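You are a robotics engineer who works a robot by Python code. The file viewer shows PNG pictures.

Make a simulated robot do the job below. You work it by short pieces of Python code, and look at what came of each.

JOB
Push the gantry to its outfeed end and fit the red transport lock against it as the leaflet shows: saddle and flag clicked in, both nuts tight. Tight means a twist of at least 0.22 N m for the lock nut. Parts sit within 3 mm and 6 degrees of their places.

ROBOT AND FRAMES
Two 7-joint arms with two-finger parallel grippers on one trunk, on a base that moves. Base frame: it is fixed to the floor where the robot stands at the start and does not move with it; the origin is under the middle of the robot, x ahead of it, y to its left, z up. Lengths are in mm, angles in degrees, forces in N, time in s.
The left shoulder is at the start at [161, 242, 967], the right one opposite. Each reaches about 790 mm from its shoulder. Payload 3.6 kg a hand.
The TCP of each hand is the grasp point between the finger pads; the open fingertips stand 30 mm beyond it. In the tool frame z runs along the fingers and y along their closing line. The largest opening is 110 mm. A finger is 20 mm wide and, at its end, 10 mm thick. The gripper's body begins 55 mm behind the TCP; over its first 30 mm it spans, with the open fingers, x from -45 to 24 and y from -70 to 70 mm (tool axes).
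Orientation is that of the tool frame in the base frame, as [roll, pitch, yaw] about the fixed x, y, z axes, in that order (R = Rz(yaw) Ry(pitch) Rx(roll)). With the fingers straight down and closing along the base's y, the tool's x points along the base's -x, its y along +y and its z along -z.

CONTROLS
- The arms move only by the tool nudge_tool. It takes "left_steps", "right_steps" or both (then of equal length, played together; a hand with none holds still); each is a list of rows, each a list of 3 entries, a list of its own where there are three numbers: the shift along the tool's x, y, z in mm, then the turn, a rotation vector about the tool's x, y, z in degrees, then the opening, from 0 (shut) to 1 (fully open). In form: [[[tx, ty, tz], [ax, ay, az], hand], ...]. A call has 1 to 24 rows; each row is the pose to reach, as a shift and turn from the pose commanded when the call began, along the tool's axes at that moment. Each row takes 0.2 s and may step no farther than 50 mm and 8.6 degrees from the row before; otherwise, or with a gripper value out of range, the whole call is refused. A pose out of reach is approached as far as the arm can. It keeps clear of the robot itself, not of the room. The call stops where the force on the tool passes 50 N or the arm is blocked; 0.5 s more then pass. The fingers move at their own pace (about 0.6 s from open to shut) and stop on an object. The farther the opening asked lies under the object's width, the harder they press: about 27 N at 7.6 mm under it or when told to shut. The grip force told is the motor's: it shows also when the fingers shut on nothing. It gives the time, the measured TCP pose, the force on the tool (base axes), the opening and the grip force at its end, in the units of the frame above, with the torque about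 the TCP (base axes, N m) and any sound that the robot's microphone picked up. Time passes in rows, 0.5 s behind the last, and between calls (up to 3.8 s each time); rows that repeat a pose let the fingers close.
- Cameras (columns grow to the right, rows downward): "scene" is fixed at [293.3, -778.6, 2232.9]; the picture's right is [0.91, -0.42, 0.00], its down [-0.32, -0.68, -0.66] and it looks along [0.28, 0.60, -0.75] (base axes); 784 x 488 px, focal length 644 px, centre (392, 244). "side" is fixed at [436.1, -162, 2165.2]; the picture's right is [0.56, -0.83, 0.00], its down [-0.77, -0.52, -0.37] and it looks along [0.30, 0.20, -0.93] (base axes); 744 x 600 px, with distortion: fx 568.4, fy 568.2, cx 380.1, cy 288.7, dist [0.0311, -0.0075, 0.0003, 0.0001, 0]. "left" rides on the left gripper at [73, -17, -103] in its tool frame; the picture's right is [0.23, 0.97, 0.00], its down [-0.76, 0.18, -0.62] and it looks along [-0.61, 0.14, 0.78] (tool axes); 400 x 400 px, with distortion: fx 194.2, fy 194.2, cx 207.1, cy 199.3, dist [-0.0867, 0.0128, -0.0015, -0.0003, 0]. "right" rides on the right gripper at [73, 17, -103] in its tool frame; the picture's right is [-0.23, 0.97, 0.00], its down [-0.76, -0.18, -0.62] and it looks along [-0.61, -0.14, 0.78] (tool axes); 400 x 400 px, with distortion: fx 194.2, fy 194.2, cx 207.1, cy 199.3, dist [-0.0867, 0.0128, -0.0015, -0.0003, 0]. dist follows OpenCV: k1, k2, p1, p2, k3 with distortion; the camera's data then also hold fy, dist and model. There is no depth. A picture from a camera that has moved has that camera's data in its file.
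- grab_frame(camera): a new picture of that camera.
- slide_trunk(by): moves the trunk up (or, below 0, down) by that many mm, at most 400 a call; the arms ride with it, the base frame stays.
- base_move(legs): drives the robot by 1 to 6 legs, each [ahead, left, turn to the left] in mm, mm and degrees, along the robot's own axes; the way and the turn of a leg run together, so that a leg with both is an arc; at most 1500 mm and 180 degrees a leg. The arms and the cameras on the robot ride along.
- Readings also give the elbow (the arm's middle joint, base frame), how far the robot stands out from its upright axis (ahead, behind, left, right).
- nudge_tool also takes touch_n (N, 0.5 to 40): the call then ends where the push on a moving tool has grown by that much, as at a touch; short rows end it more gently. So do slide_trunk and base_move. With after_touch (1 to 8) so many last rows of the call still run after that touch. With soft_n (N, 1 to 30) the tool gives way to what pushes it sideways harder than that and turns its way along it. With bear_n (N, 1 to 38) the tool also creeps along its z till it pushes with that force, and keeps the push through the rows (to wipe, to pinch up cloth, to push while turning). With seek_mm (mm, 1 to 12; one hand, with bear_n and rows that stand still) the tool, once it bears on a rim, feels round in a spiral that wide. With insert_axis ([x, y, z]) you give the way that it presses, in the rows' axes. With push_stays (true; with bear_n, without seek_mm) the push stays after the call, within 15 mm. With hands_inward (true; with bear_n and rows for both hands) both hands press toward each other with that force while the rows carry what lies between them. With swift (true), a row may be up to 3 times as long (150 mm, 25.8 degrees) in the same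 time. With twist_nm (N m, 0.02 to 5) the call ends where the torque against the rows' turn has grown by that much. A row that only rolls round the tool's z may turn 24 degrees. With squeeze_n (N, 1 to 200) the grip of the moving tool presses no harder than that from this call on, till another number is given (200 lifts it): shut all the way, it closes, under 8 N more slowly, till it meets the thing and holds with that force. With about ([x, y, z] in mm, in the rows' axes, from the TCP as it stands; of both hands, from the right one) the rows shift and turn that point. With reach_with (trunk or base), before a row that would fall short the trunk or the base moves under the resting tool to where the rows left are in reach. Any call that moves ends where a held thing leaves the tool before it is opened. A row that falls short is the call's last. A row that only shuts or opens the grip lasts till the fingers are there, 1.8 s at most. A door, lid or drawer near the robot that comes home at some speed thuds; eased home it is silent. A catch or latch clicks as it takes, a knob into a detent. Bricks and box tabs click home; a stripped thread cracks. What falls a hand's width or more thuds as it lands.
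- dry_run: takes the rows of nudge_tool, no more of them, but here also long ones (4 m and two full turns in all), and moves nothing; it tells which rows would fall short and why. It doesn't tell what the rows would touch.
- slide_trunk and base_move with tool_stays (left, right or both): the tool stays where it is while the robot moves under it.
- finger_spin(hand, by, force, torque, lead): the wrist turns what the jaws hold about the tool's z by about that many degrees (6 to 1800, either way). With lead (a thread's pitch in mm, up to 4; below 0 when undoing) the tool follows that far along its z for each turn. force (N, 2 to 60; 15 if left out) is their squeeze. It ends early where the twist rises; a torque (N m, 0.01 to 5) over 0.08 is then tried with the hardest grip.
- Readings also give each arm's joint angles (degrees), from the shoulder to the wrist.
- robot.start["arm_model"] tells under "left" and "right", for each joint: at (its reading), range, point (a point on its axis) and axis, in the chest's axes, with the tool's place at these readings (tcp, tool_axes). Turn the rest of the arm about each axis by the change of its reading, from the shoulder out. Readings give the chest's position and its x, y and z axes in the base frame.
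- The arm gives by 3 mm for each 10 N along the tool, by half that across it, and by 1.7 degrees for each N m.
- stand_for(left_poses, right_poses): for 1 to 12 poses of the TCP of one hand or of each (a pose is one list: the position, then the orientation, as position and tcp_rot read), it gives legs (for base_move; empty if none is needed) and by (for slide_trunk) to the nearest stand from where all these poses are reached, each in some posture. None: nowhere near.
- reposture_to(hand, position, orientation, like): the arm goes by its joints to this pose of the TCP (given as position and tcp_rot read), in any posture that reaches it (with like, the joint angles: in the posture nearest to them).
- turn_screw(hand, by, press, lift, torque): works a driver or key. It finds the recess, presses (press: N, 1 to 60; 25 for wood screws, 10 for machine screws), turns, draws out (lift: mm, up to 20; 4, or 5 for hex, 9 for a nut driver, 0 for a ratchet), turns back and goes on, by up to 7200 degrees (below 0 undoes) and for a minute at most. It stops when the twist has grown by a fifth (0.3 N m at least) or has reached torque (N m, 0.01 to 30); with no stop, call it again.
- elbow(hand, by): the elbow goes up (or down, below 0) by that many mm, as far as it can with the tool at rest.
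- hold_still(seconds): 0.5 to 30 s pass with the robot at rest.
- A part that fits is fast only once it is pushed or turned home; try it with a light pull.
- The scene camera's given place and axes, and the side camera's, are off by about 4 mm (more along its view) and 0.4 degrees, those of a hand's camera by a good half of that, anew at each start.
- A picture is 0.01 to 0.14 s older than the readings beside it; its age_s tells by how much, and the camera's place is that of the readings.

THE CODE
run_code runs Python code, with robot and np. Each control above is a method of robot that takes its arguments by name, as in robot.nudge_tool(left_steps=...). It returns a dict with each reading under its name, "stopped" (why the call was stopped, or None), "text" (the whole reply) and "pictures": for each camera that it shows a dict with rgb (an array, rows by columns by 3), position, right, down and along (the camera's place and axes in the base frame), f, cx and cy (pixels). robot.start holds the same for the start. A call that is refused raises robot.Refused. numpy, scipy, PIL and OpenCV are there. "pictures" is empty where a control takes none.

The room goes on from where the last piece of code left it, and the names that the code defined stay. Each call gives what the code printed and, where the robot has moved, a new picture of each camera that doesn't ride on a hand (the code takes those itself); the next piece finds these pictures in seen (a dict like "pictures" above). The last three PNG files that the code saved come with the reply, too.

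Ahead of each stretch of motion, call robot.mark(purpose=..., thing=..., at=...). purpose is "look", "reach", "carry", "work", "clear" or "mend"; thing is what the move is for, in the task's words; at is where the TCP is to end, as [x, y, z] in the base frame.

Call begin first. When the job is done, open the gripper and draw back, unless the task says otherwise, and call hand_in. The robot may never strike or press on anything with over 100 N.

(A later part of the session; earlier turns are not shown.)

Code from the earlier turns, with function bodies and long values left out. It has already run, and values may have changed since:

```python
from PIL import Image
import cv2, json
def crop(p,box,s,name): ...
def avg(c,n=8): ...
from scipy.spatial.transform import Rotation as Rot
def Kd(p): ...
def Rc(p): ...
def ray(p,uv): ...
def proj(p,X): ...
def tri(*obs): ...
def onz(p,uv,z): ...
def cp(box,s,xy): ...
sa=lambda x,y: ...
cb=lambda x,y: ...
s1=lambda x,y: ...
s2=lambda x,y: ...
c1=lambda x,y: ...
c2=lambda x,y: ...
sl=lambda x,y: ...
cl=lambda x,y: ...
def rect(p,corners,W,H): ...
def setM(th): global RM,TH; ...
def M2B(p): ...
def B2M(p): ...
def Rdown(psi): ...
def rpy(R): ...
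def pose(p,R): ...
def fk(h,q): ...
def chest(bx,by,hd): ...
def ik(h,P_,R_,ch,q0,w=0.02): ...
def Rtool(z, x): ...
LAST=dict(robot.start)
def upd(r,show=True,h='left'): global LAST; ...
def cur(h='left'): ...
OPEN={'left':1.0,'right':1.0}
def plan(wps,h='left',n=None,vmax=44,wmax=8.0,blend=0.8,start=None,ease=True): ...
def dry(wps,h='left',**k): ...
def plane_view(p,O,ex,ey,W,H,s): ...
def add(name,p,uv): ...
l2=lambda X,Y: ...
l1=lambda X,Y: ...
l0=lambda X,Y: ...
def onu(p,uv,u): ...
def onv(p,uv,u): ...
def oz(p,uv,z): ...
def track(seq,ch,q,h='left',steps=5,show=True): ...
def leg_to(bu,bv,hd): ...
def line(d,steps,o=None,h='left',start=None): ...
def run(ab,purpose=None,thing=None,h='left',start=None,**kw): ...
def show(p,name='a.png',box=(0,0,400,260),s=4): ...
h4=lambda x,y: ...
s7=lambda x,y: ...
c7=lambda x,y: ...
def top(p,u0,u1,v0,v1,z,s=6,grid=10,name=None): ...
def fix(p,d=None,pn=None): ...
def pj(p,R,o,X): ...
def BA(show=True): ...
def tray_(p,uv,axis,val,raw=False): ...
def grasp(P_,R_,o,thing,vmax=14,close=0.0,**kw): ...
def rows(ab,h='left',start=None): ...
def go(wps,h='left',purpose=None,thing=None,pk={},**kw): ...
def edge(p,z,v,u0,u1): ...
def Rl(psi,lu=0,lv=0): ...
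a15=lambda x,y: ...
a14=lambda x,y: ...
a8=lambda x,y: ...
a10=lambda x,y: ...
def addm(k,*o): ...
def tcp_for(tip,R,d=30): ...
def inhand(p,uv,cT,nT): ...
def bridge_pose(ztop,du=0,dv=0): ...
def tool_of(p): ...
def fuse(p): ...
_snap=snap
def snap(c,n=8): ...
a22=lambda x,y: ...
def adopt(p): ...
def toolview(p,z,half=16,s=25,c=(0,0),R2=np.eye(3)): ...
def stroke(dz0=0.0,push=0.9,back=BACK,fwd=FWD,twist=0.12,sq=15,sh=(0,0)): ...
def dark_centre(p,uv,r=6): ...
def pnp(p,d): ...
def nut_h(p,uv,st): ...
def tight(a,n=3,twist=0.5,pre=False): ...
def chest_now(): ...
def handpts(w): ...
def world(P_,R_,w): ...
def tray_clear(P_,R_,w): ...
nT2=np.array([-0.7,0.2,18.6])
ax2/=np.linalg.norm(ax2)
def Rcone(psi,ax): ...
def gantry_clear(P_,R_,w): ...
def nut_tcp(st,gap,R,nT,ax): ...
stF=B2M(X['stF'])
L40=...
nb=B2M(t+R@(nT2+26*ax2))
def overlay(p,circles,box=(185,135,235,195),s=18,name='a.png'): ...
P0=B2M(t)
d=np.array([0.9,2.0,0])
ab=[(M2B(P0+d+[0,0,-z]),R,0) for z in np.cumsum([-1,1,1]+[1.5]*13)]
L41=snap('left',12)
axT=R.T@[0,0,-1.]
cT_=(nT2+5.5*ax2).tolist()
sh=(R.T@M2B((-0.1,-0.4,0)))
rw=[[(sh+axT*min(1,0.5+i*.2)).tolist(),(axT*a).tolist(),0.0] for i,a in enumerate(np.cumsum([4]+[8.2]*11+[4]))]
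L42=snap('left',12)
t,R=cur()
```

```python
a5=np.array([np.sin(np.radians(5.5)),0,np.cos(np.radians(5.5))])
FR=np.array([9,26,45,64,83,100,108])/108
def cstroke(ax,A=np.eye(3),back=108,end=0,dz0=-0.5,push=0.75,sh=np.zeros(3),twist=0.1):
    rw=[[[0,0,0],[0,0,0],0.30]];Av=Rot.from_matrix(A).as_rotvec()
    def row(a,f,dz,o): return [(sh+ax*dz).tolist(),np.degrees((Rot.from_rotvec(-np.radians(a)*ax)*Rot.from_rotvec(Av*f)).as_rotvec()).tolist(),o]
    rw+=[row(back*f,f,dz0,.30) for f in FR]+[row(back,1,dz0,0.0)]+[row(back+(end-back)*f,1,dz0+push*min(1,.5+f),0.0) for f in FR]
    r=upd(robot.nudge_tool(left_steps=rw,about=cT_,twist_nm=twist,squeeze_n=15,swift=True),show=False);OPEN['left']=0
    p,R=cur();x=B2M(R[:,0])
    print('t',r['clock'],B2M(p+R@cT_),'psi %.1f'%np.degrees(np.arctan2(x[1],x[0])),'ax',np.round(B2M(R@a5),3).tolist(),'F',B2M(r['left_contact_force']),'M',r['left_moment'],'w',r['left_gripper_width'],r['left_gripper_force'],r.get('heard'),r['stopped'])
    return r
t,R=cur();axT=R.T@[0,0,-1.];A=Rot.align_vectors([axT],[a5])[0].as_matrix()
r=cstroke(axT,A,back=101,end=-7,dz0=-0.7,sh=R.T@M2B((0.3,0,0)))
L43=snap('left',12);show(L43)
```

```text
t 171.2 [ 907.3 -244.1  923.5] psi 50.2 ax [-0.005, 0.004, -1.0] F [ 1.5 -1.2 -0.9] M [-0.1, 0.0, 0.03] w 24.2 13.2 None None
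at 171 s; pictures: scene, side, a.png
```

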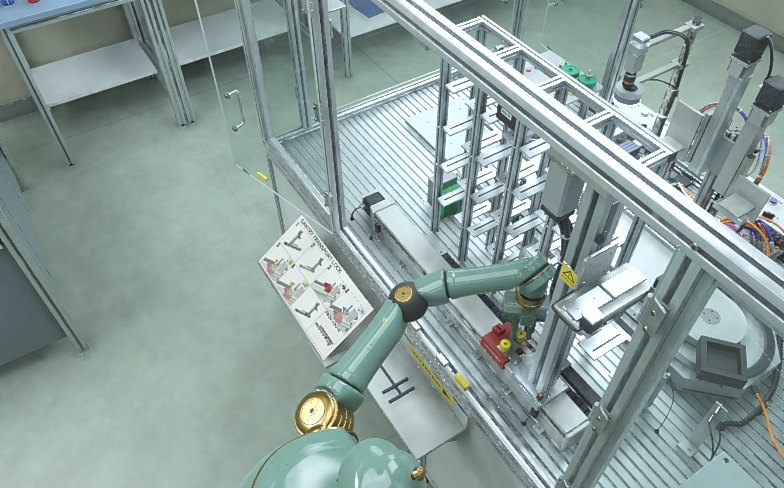

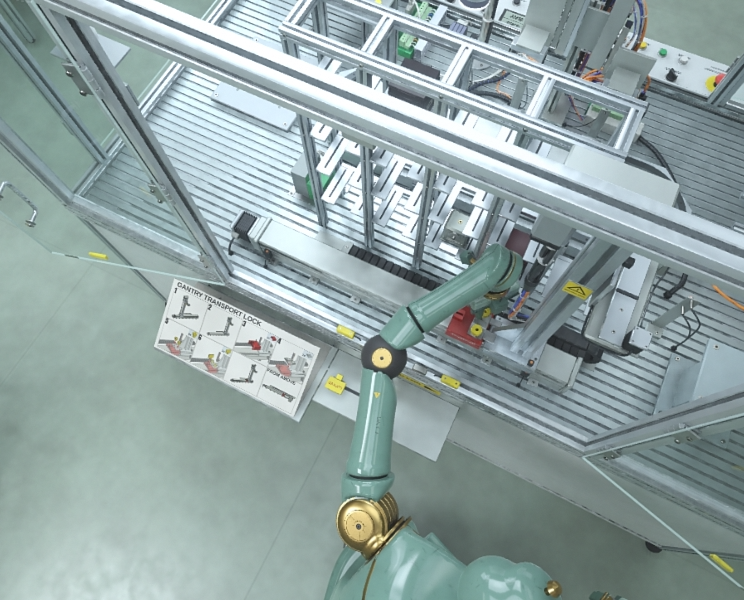

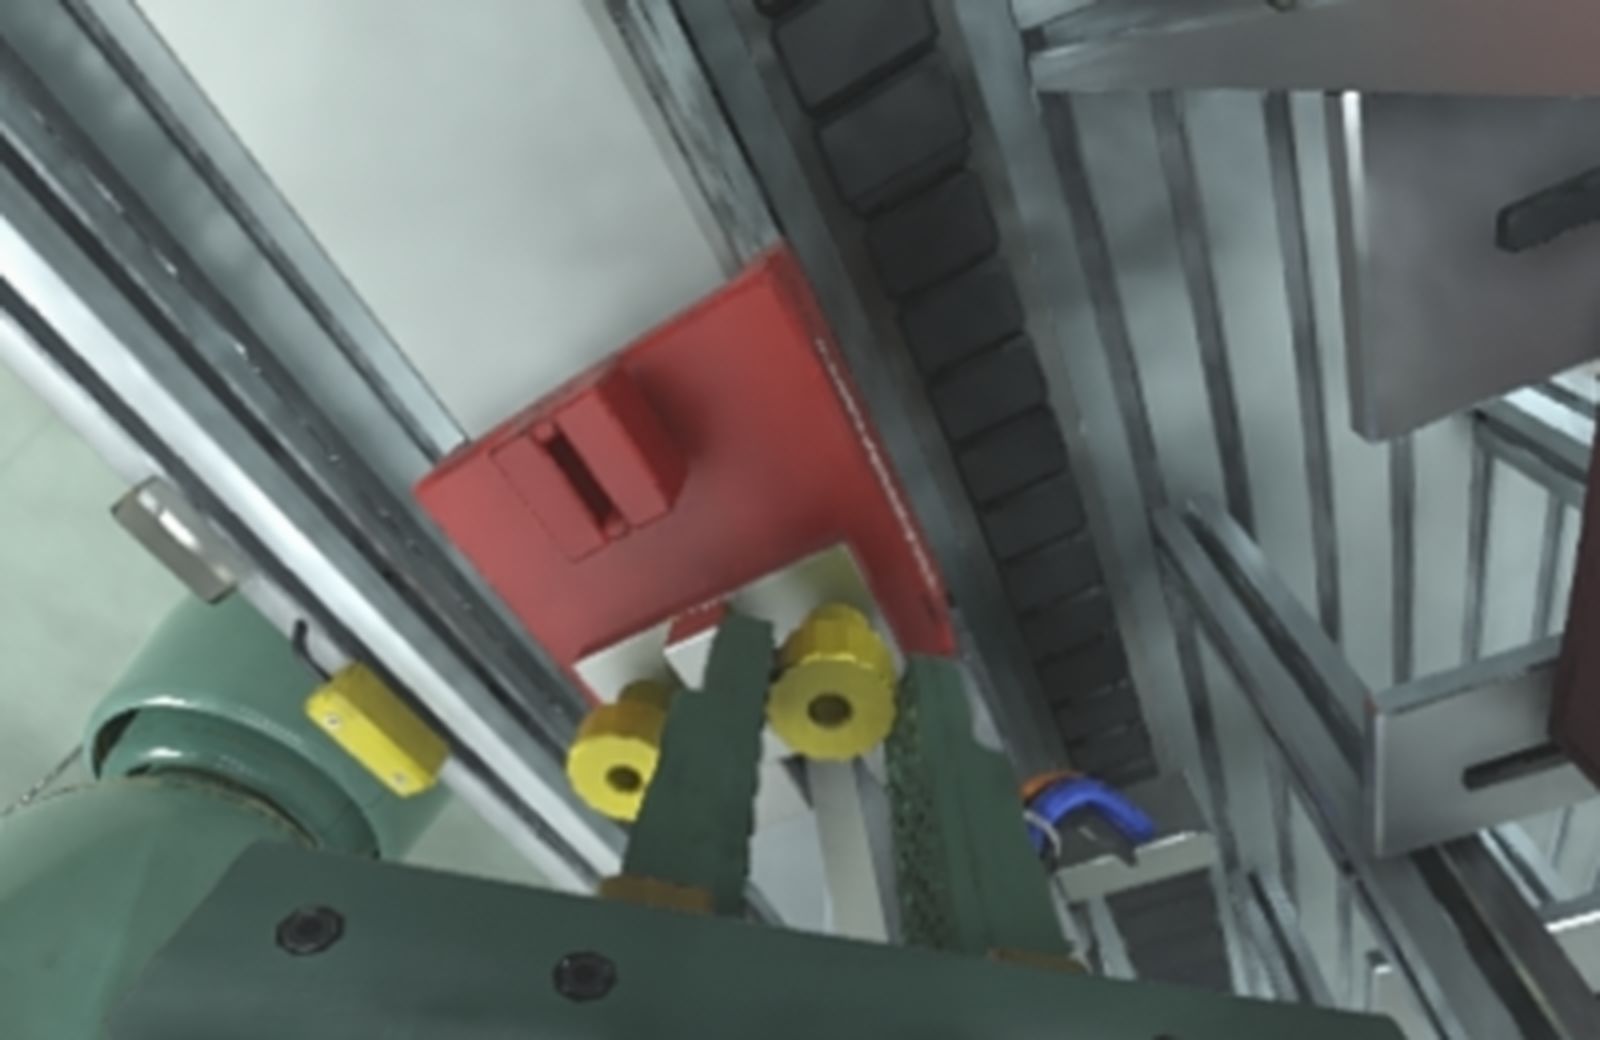

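```python
tot=206
for i in range(10):
    r=cstroke(a5,dz0=-0.47);tot+=108
    if r['stopped'] or r['left_moment'][2]>0.09 or r.get('heard'): break
print(tot)
L44=snap('left',12);show(L44)
```

```text
t 175.7 [ 908.5 -243.6  922.8] psi 50.1 ax [-0.002, 0.004, -1.0] F [ 0.6 -2.   0.3] M [-0.03, -0.03, 0.03] w 23.6 13.3 None None
t 179.8 [ 908.7 -243.3  922.7] psi 50.1 ax [-0.003, 0.002, -1.0] F [ 2.9 -0.6  0.2] M [0.05, -0.02, 0.02] w 24.1 13.6 None None
t 184.1 [ 908.6 -243.5  923. ] psi 50.1 ax [-0.003, 0.002, -1.0] F [ 1.4 -1.1  2.4] M [0.0, -0.03, 0.05] w 23.9 12.8 None None
t 188.2 [ 908.5 -244.5  923.2] psi 49.8 ax [-0.005, 0.002, -1.0] F [ 1.1 -0.9  3.1] M [-0.02, -0.05, 0.07] w 23.9 15.8 None None
t 192.4 [ 908.6 -243.2  922.1] psi 49.9 ax [-0.0, 0.002, -1.0] F [4.6 0.6 0.5] M [0.02, -0.05, 0.08] w 24.2 13.3 None None
t 197.1 [ 908.1 -243.7  922.4] psi 49.9 ax [0.001, -0.001, -1.0] F [ 1.3 -2.2  1.1] M [-0.04, -0.02, 0.0] w 23.9 12.8 None None
t 201.3 [ 908.3 -243.5  922.1] psi 49.8 ax [-0.002, -0.003, -1.0] F [ 1.2 -2.2  1.8] M [-0.03, -0.02, 0.07] w 24.1 12.7 None None
t 205.5 [ 908.5 -243.1  922. ] psi 50.0 ax [0.005, 0.003, -1.0] F [ 6.1 -2.   2. ] M [0.01, -0.07, 0.02] w 24.0 15.6 None None
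t 211.0 [ 908.8 -242.8  922.5] psi 49.9 ax [-0.003, 0.005, -1.0] F [ 1.2 -0.3  3. ] M [-0.01, 0.02, 0.04] w 23.9 13.3 None None
t 215.2 [ 908.6 -243.   922.5] psi 49.9 ax [-0.004, 0.003, -1.0] F [ 1.5 -1.4  2.1] M [-0.03, -0.07, 0.05] w 24.0 13.1 None None
1286
at 215 s; pictures: scene, side, a.png
```

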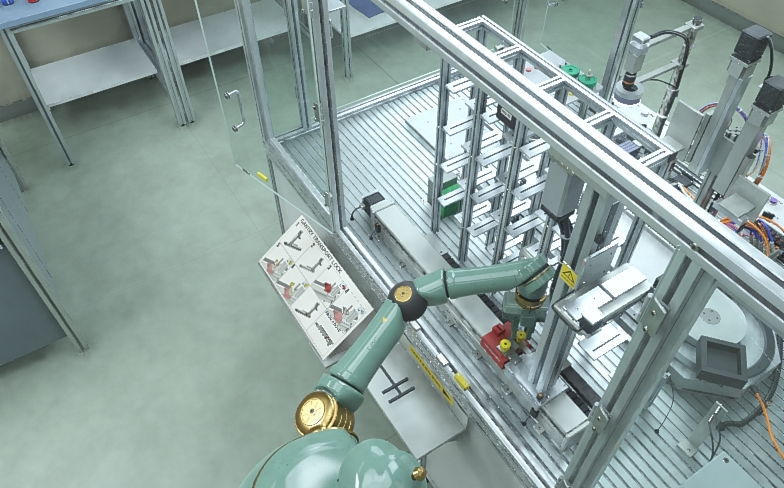

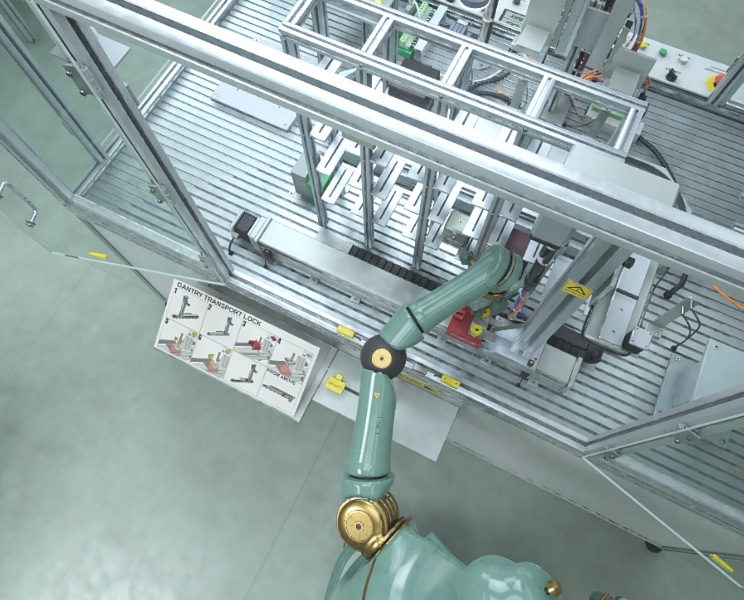

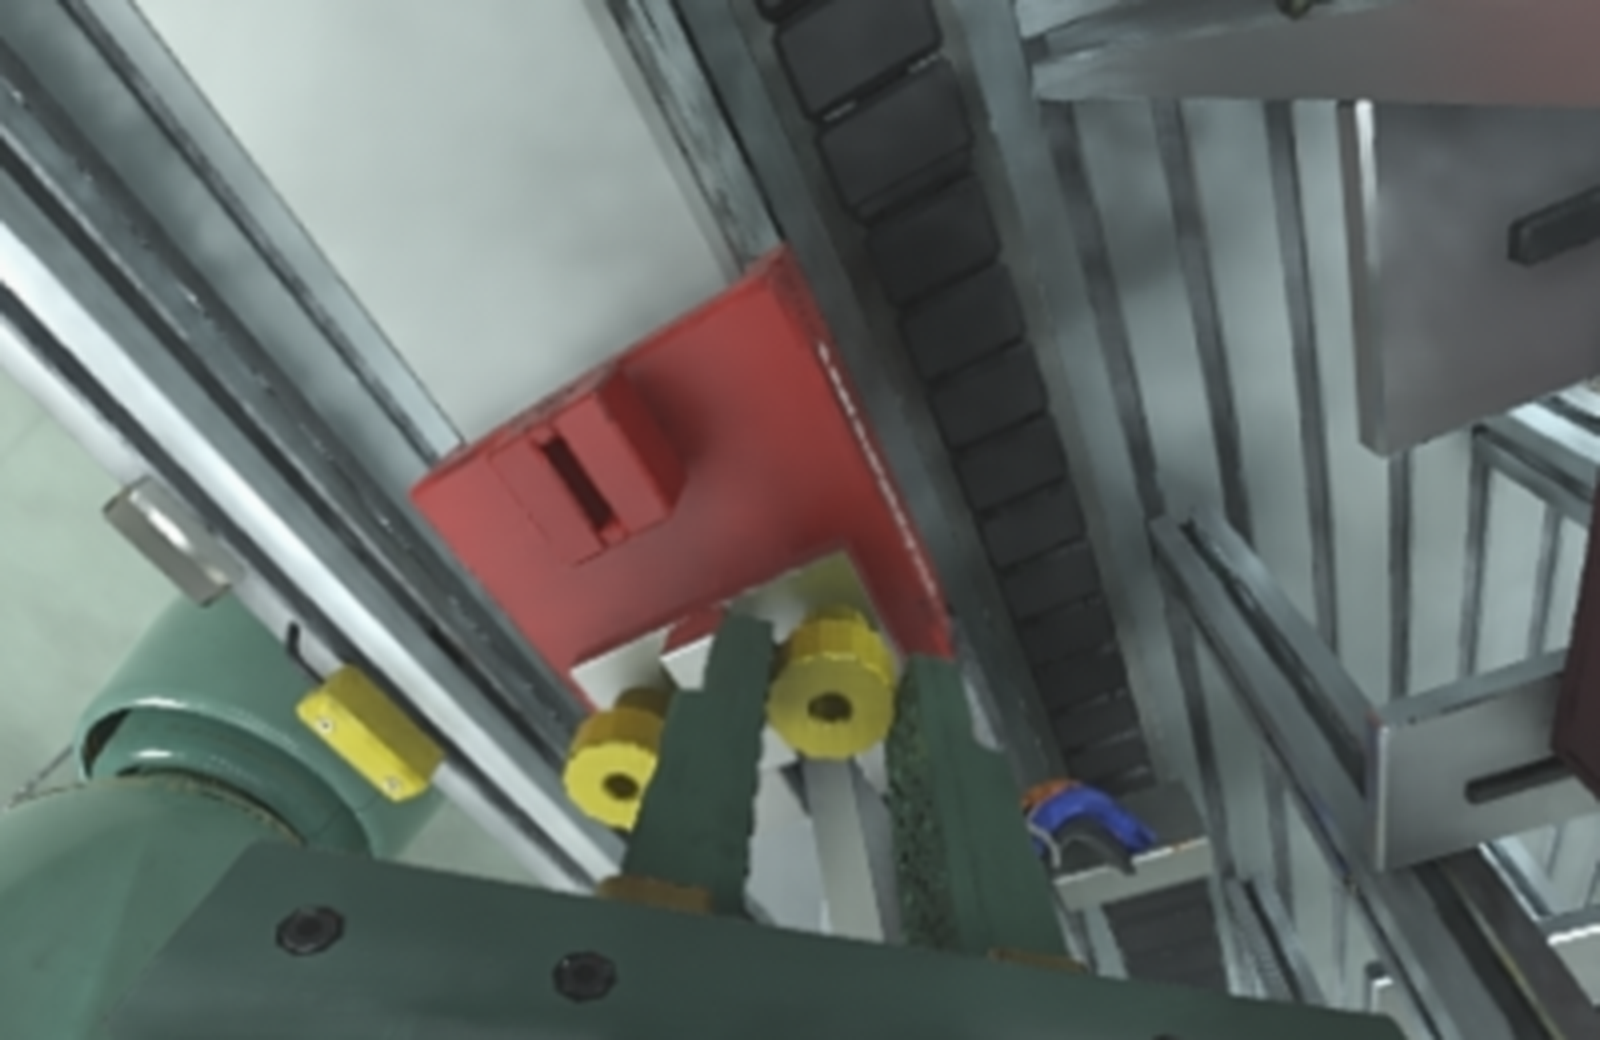

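```python
for p,d,uv in [(L43,{'nutN':(624,777),'slotP':(583,478),'sadA':(771,272),'sadB':(412,489),'ysw1':(399,778),'ysw2':(333,720)},(830,709)),(L44,{'nutN':(621,786),'slotP':(581,483),'sadA':(772,276),'sadB':(408,493),'ysw1':(391,784),'ysw2':(324,725)},(831,707))]:
    print(round(pnp(p,d),2),nut_h(p,uv,stF));adopt(p)
r=cstroke(a5,dz0=-0.45,sh=cur()[1].T@M2B((0.25,-0.15,0)));tot+=108
```

```text
1.19 [ 907.3 -243.7  929.1]
hand at [ 908.5 -242.9  947.4]
1.62 [ 907.3 -243.7  925.7]
hand at [ 908.4 -242.8  944.8]
t 219.2 [ 908.6 -243.   922. ] psi 50.0 ax [-0.005, 0.004, -1.0] F [-0.7  0.9  1.4] M [-0.05, -0.09, 0.01] w 23.8 15.8 None None
at 219 s; pictures: scene, side
```

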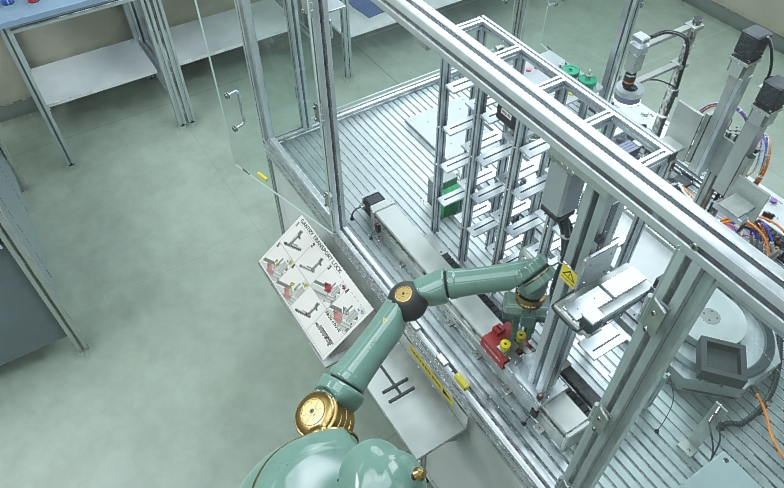

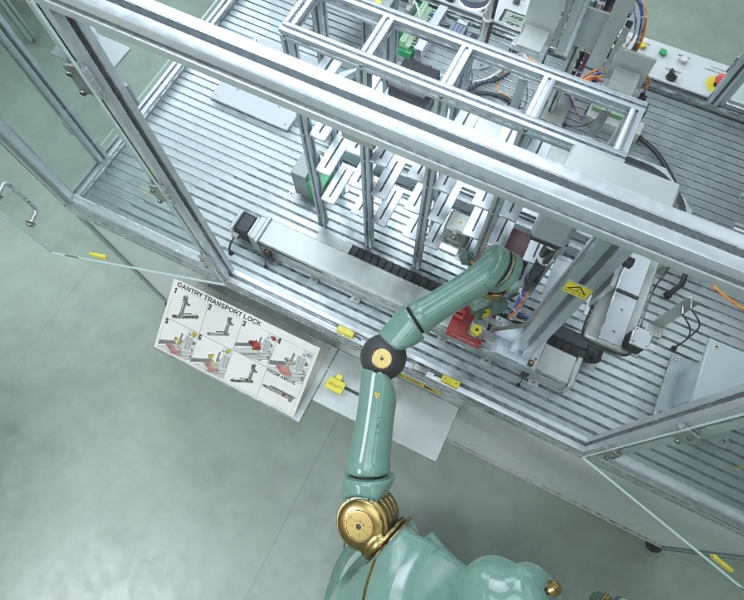

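```python
def rep(r):
    p,R=cur();x=B2M(R[:,0])
    print('t',r['clock'],B2M(p+R@cT_),'psi %.1f'%np.degrees(np.arctan2(x[1],x[0])),'F',B2M(r['left_contact_force']),'M',r['left_moment'],'w',r['left_gripper_width'],r['left_gripper_force'],r.get('heard'),r['stopped'])
def slow_stroke():
    row=lambda a,dz,o:[(a5*dz).tolist(),(-a5*a).tolist(),o]
    rw=[row(0,0,.3)]+[row(108*f,-.4,.3) for f in FR]+[row(108,-.4,0.)]+[row(a,0.2,0.) for a in np.linspace(108,0,15)[1:]]
    r=upd(robot.nudge_tool(left_steps=rw,about=cT_,twist_nm=0.11,squeeze_n=15,swift=True),show=False);rep(r);return r
for i in range(2):
    r=slow_stroke()
    if r['stopped'] or r['left_moment'][2]>0.09 or r.get('heard'): break
L45=snap('left',12);show(L45)
```

```text
t 223.9 [ 908.  -242.6  920.4] psi 104.9 F [-2.   2.4 -0.1] M [0.03, 0.04, -0.12] w 24.1 13.1 None stopped in row 17 (left hand): the torque grew by the amount asked; the commanded pose is now the measured one
at 224 s; pictures: scene, side, a.png
```

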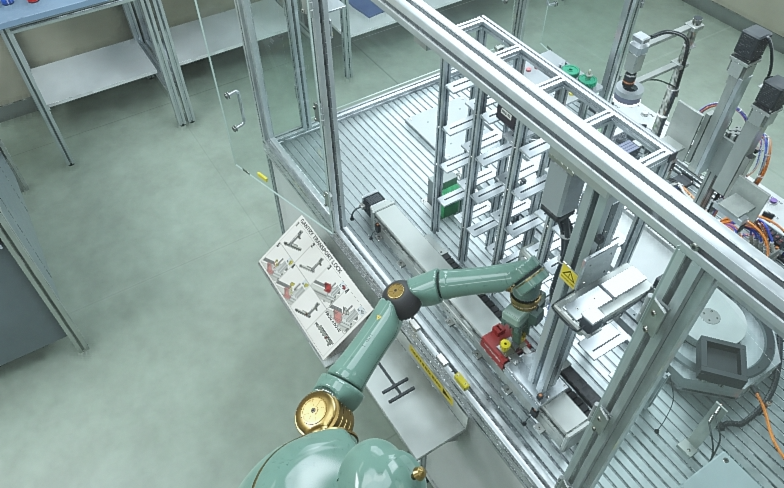

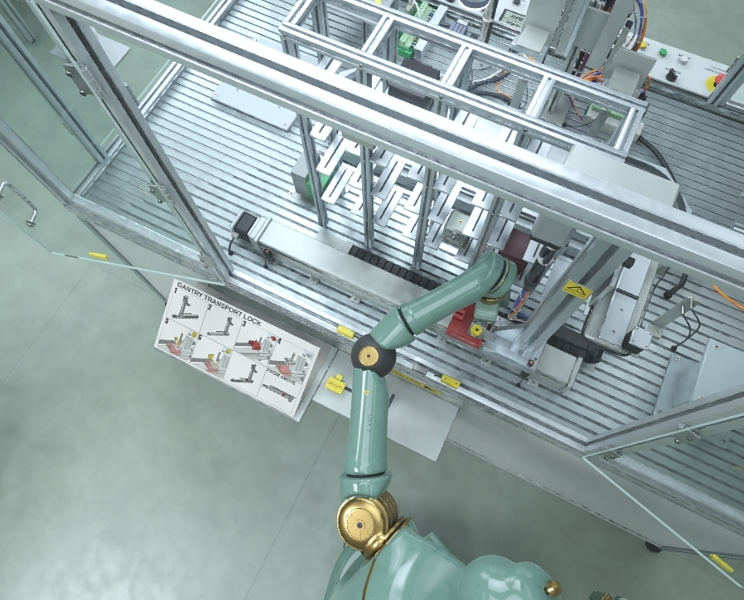

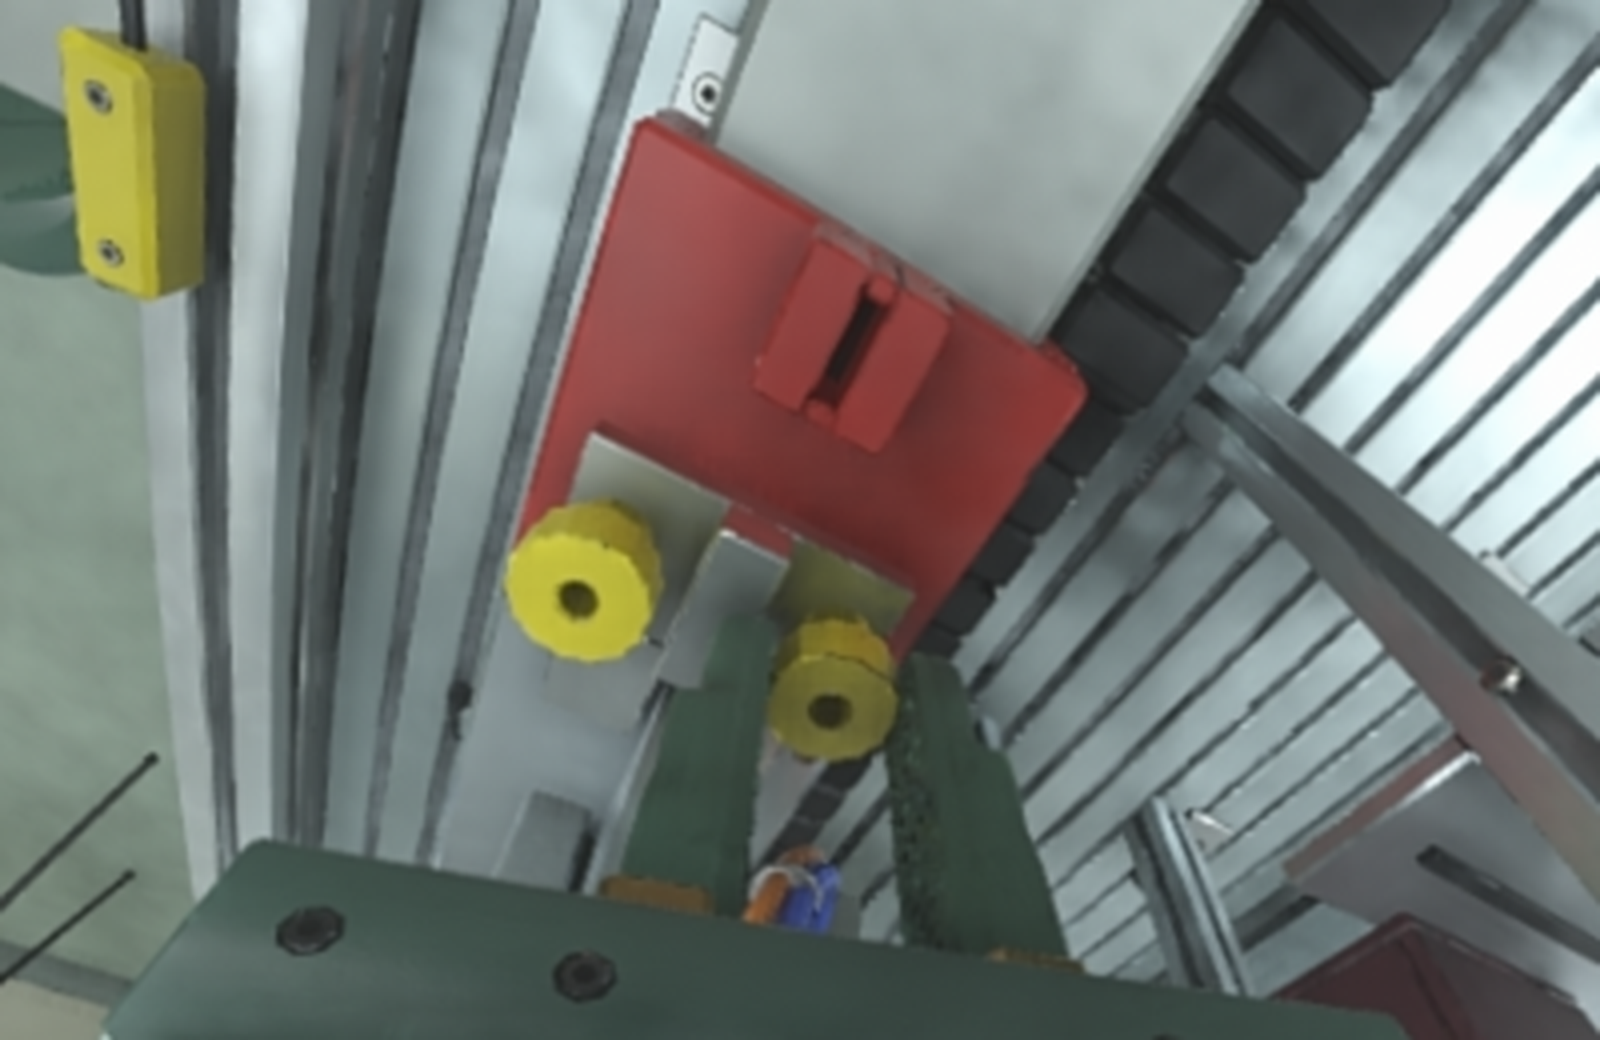

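```python
def ctight(a,n,twist,pre=False):
    rw=([[[0,0,0],[0,0,0],0.0]] if pre else [])+[[[0,0,0],(a5*x).tolist(),0.0] for x in np.linspace(0,a,n+1)[1:]]
    r=upd(robot.nudge_tool(left_steps=rw,about=cT_,twist_nm=twist,squeeze_n=200),show=False);rep(r);return r
r=ctight(14,6,0.55,True)
for i in range(2):
    m=r['left_moment'][2]
    if m>0.31 or r['stopped'] or r.get('heard'):break
    r=ctight(min(12,(0.36-m)/0.012),4,0.25)
L46=snap('left',12);show(L46)
```

```text
t 225.9 [ 908.  -243.8  922.2] psi 92.0 F [-2.6  0.9 -0.2] M [0.01, 0.04, 0.21] w 24.0 27.0 None None
t 227.0 [ 907.8 -244.3  922.3] psi 79.1 F [-2.7 -0.5  0.4] M [0.0, 0.04, 0.08] w 23.5 25.0 None None
t 228.6 [ 908.4 -242.8  920.5] psi 67.7 F [-0.  -0.8  0.5] M [0.02, 0.07, 0.32] w 23.4 25.3 None None
at 229 s; pictures: scene, side, a.png
```

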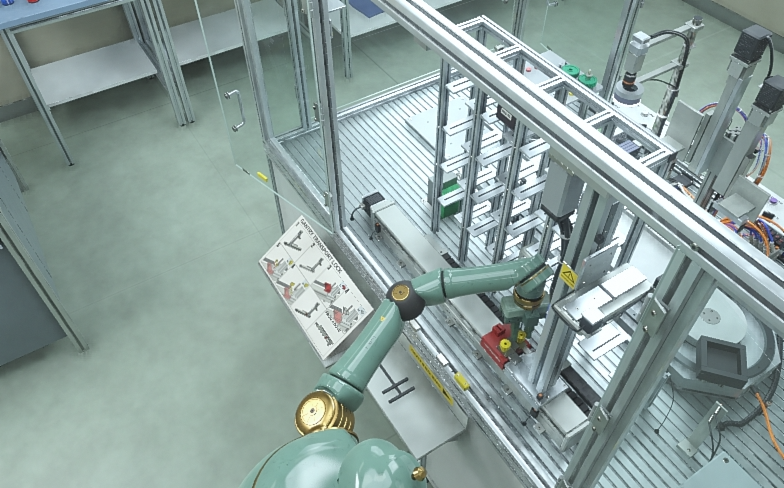

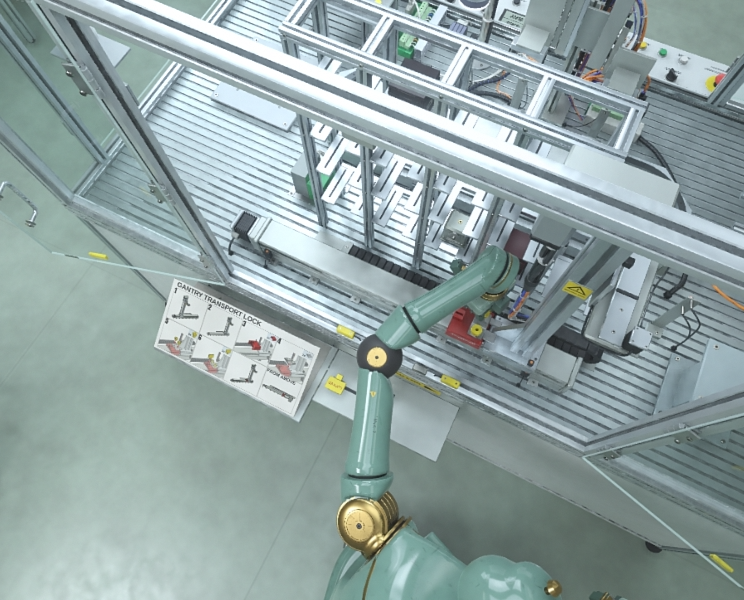

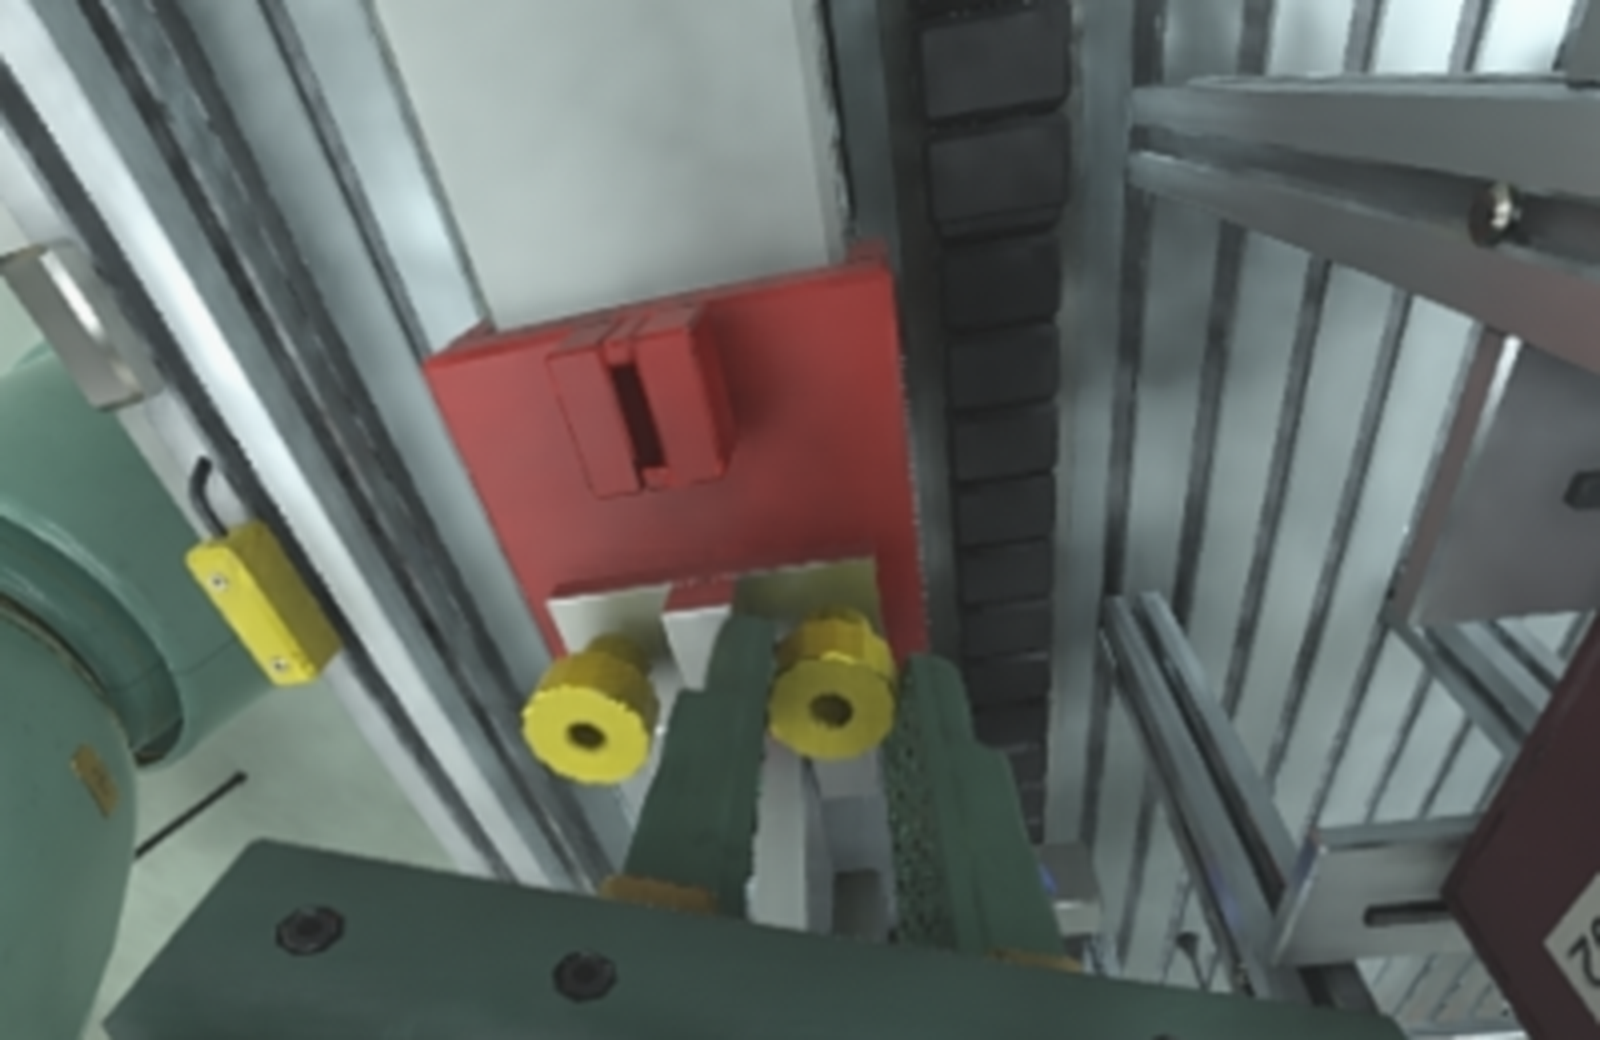

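```python
import inspect
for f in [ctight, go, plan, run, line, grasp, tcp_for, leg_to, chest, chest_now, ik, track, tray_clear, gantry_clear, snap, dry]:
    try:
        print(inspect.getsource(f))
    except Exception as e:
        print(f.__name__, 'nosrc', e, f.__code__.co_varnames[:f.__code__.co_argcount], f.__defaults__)
print(LAST['text'] if 'text' in LAST else LAST.keys())
P,R=cur(); print(B2M(P), R)
```

```text
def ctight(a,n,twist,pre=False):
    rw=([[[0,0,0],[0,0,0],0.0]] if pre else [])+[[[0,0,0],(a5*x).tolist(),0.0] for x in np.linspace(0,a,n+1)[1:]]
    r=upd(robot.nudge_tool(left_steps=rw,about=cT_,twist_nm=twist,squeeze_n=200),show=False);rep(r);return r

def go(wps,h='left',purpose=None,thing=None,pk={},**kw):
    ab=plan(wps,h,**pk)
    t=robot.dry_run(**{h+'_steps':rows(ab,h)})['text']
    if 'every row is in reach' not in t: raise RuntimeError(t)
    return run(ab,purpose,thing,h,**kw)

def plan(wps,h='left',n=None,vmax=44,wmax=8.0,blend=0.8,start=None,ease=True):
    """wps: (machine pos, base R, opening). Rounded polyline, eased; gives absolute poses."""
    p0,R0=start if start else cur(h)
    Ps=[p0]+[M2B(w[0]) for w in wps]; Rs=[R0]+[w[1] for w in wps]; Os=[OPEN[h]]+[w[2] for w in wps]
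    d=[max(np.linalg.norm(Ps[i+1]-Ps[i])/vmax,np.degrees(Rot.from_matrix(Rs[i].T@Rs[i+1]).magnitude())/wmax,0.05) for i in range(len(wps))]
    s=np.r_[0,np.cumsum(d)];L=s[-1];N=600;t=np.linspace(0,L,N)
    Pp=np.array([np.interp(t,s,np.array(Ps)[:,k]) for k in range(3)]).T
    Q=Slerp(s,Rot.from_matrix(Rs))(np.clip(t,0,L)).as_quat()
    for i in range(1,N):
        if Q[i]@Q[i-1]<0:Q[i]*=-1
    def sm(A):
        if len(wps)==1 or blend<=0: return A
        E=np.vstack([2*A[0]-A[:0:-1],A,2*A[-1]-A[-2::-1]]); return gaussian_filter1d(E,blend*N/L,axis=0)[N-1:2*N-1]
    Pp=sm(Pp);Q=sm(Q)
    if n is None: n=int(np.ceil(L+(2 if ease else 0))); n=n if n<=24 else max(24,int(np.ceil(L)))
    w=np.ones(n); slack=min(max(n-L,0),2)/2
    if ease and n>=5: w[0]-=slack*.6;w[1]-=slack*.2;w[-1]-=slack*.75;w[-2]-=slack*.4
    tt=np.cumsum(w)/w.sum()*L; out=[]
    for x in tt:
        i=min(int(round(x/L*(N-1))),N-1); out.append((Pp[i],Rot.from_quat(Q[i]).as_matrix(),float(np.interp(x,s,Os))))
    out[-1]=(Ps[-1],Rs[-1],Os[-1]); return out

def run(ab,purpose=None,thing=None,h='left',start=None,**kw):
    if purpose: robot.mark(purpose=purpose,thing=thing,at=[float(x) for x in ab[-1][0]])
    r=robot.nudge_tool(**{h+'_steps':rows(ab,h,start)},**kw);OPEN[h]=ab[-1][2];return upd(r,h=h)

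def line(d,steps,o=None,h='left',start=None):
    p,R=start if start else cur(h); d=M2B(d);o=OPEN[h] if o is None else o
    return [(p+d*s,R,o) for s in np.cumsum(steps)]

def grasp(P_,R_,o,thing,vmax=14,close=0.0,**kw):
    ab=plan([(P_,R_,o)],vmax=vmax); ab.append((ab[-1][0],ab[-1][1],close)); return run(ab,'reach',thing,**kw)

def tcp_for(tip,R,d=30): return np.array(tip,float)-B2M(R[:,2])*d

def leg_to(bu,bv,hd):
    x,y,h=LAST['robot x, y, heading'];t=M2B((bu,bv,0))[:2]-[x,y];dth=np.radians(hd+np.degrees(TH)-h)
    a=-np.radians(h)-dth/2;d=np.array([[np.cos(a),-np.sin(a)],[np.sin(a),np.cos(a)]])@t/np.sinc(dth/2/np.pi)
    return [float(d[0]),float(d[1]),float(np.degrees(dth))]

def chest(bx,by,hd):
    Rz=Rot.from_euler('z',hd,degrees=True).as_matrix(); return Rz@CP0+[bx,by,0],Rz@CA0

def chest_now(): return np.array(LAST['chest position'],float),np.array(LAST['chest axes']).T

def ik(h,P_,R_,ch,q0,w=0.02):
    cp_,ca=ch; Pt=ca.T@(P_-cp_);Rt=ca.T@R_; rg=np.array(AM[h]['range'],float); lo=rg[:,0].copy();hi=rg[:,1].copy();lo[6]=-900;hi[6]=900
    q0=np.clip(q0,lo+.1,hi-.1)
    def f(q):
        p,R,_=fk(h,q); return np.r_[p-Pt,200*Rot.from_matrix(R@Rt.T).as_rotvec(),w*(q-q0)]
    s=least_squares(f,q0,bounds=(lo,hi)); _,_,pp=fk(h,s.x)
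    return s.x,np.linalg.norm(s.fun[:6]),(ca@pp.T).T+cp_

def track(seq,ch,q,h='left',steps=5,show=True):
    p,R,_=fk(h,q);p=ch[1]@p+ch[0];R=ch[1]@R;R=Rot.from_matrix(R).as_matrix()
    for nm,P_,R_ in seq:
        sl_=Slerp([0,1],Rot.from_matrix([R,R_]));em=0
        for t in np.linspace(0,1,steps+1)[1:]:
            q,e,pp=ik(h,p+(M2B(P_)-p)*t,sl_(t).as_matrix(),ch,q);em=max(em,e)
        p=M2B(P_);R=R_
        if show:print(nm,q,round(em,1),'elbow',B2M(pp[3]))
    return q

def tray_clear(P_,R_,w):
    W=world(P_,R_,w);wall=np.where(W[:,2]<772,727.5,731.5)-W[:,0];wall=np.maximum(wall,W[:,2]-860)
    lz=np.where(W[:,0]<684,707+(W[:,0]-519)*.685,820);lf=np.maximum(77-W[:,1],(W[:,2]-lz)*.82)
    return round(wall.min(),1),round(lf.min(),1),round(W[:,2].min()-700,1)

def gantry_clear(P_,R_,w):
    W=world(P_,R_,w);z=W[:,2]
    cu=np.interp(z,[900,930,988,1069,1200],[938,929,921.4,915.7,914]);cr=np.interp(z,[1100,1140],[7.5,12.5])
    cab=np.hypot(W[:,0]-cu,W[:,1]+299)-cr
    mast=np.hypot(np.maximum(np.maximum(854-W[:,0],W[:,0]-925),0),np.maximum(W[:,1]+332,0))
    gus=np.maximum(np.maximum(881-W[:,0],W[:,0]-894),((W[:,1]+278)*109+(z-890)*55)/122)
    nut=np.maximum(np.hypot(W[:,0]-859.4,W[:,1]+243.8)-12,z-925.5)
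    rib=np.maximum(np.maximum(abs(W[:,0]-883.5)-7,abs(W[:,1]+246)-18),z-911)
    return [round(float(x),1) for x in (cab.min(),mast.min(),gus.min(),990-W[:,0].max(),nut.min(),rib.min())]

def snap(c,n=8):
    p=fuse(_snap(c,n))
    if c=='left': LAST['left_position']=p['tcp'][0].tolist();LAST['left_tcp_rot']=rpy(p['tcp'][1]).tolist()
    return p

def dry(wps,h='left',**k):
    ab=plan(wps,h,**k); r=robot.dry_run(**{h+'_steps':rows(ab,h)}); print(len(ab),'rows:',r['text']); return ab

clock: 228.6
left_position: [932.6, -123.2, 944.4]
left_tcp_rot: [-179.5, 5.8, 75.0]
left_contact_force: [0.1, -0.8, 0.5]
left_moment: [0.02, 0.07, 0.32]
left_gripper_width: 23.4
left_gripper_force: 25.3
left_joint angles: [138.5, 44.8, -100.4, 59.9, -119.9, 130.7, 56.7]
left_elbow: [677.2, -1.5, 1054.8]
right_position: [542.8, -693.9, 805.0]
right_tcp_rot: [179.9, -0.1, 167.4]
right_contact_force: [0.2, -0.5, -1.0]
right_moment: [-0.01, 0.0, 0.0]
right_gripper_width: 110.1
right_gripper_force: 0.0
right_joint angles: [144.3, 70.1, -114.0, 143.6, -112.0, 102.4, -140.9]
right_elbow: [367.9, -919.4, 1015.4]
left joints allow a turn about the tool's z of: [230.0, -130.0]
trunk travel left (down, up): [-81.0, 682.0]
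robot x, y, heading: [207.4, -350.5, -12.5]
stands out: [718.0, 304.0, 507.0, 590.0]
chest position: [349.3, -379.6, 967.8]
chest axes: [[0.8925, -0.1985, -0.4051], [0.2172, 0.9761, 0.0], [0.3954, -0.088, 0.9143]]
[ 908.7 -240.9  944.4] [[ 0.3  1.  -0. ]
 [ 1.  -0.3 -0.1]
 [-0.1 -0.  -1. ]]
at 229 s; pictures: none, as the robot has not moved
```

```python
P,R=cur(); print(gantry_clear(B2M(P),R,23.4))
p=_snap('left',8); show(p,'hand.png')
s=_snap('side',8); 
```

```text
[11.8, 48.6, 27.4, 13.3, 9.6, 2.7]
at 229 s; pictures: hand.png
```

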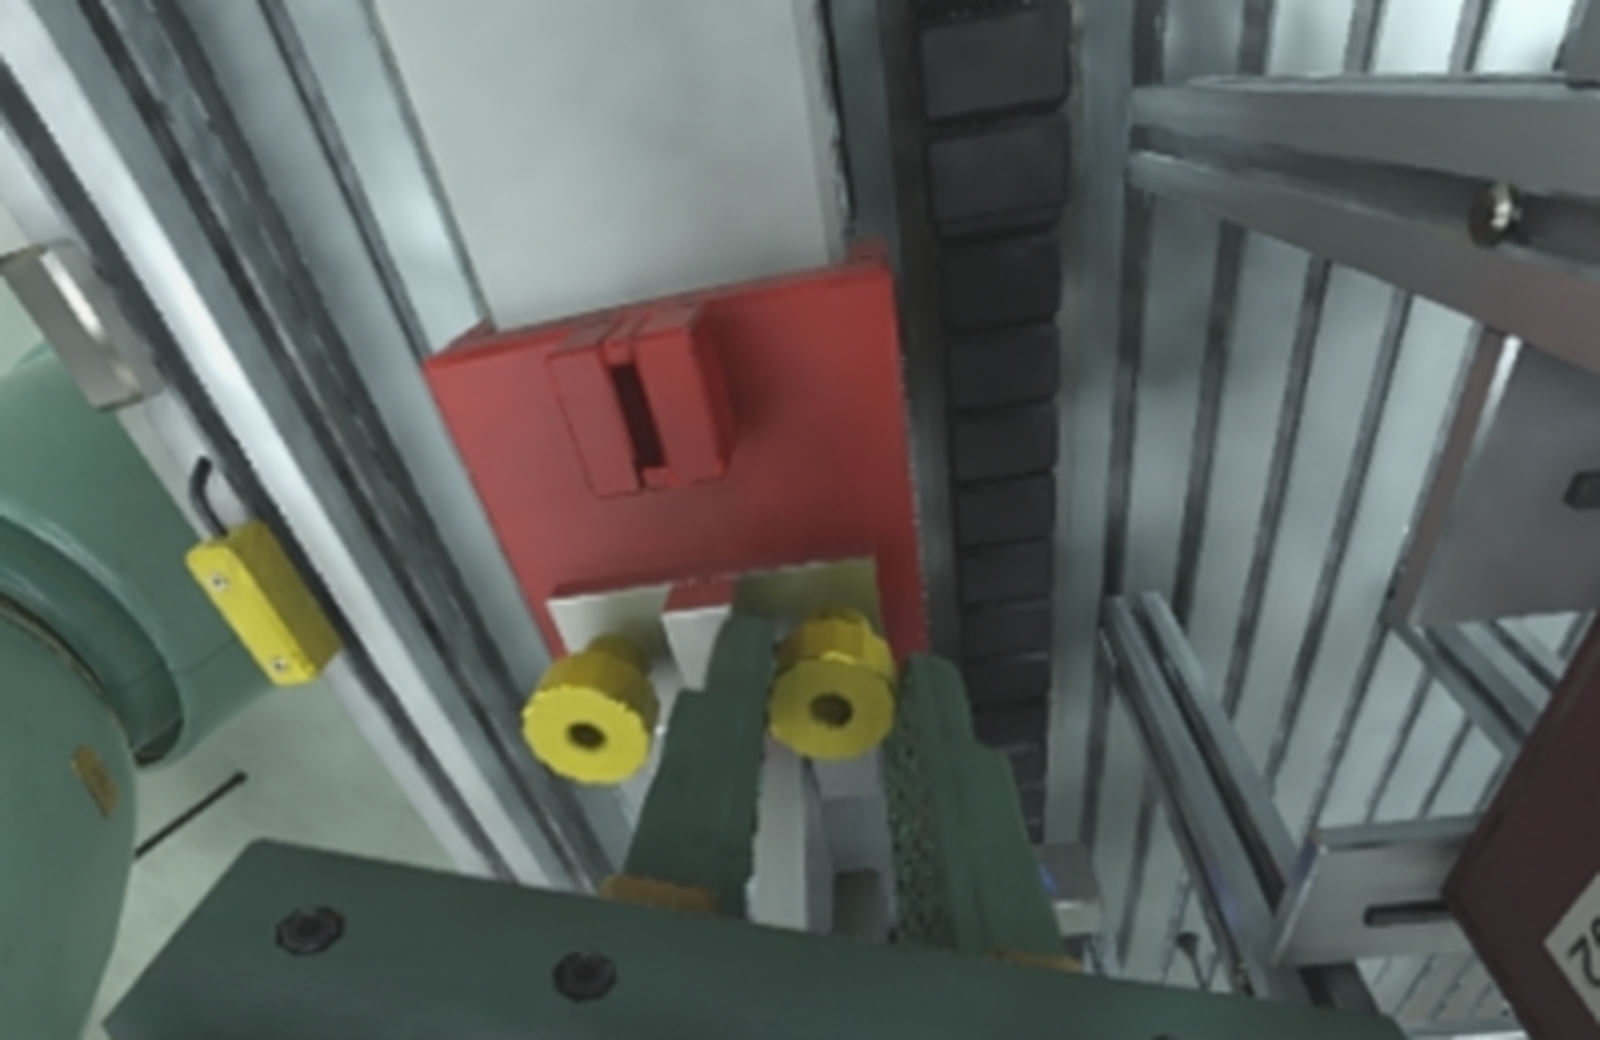

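```python
robot.mark(purpose='work',thing='far lock nut',at=[float(x) for x in cur()[0]])
r=ctight(4,2,0.1)
print(r['text'][:600])
```

```text
t 229.3 [ 908.4 -242.7  920.4] psi 63.6 F [-0.7  0.7 -0.3] M [-0.03, -0.04, 0.35] w 23.7 25.5 None None
clock: 229.3
left_position: [932.7, -123.0, 944.3]
left_tcp_rot: [-179.7, 6.1, 70.9]
left_contact_force: [-0.8, 0.6, -0.3]
left_moment: [-0.03, -0.04, 0.35]
left_gripper_width: 23.7
left_gripper_force: 25.5
left_joint angles: [138.7, 44.6, -101.0, 59.6, -119.4, 130.7, 52.3]
left_elbow: [676.7, -1.5, 1058.5]
right_position: [542.9, -693.8, 805.0]
right_tcp_rot: [179.9, -0.1, 167.4]
right_contact_force: [0.4, 0.4, 0.7]
right_moment: [-0.02, -0.02, 0.0]
right_gripper_width: 110.1
right_gripper_force: 0.1
right_joint angles: [144.3, 70.1, -114.0, 143.6, -112.0, 102.4, -140.9]
right_elbow: [367.9,
at 229 s; pictures: scene, side
```

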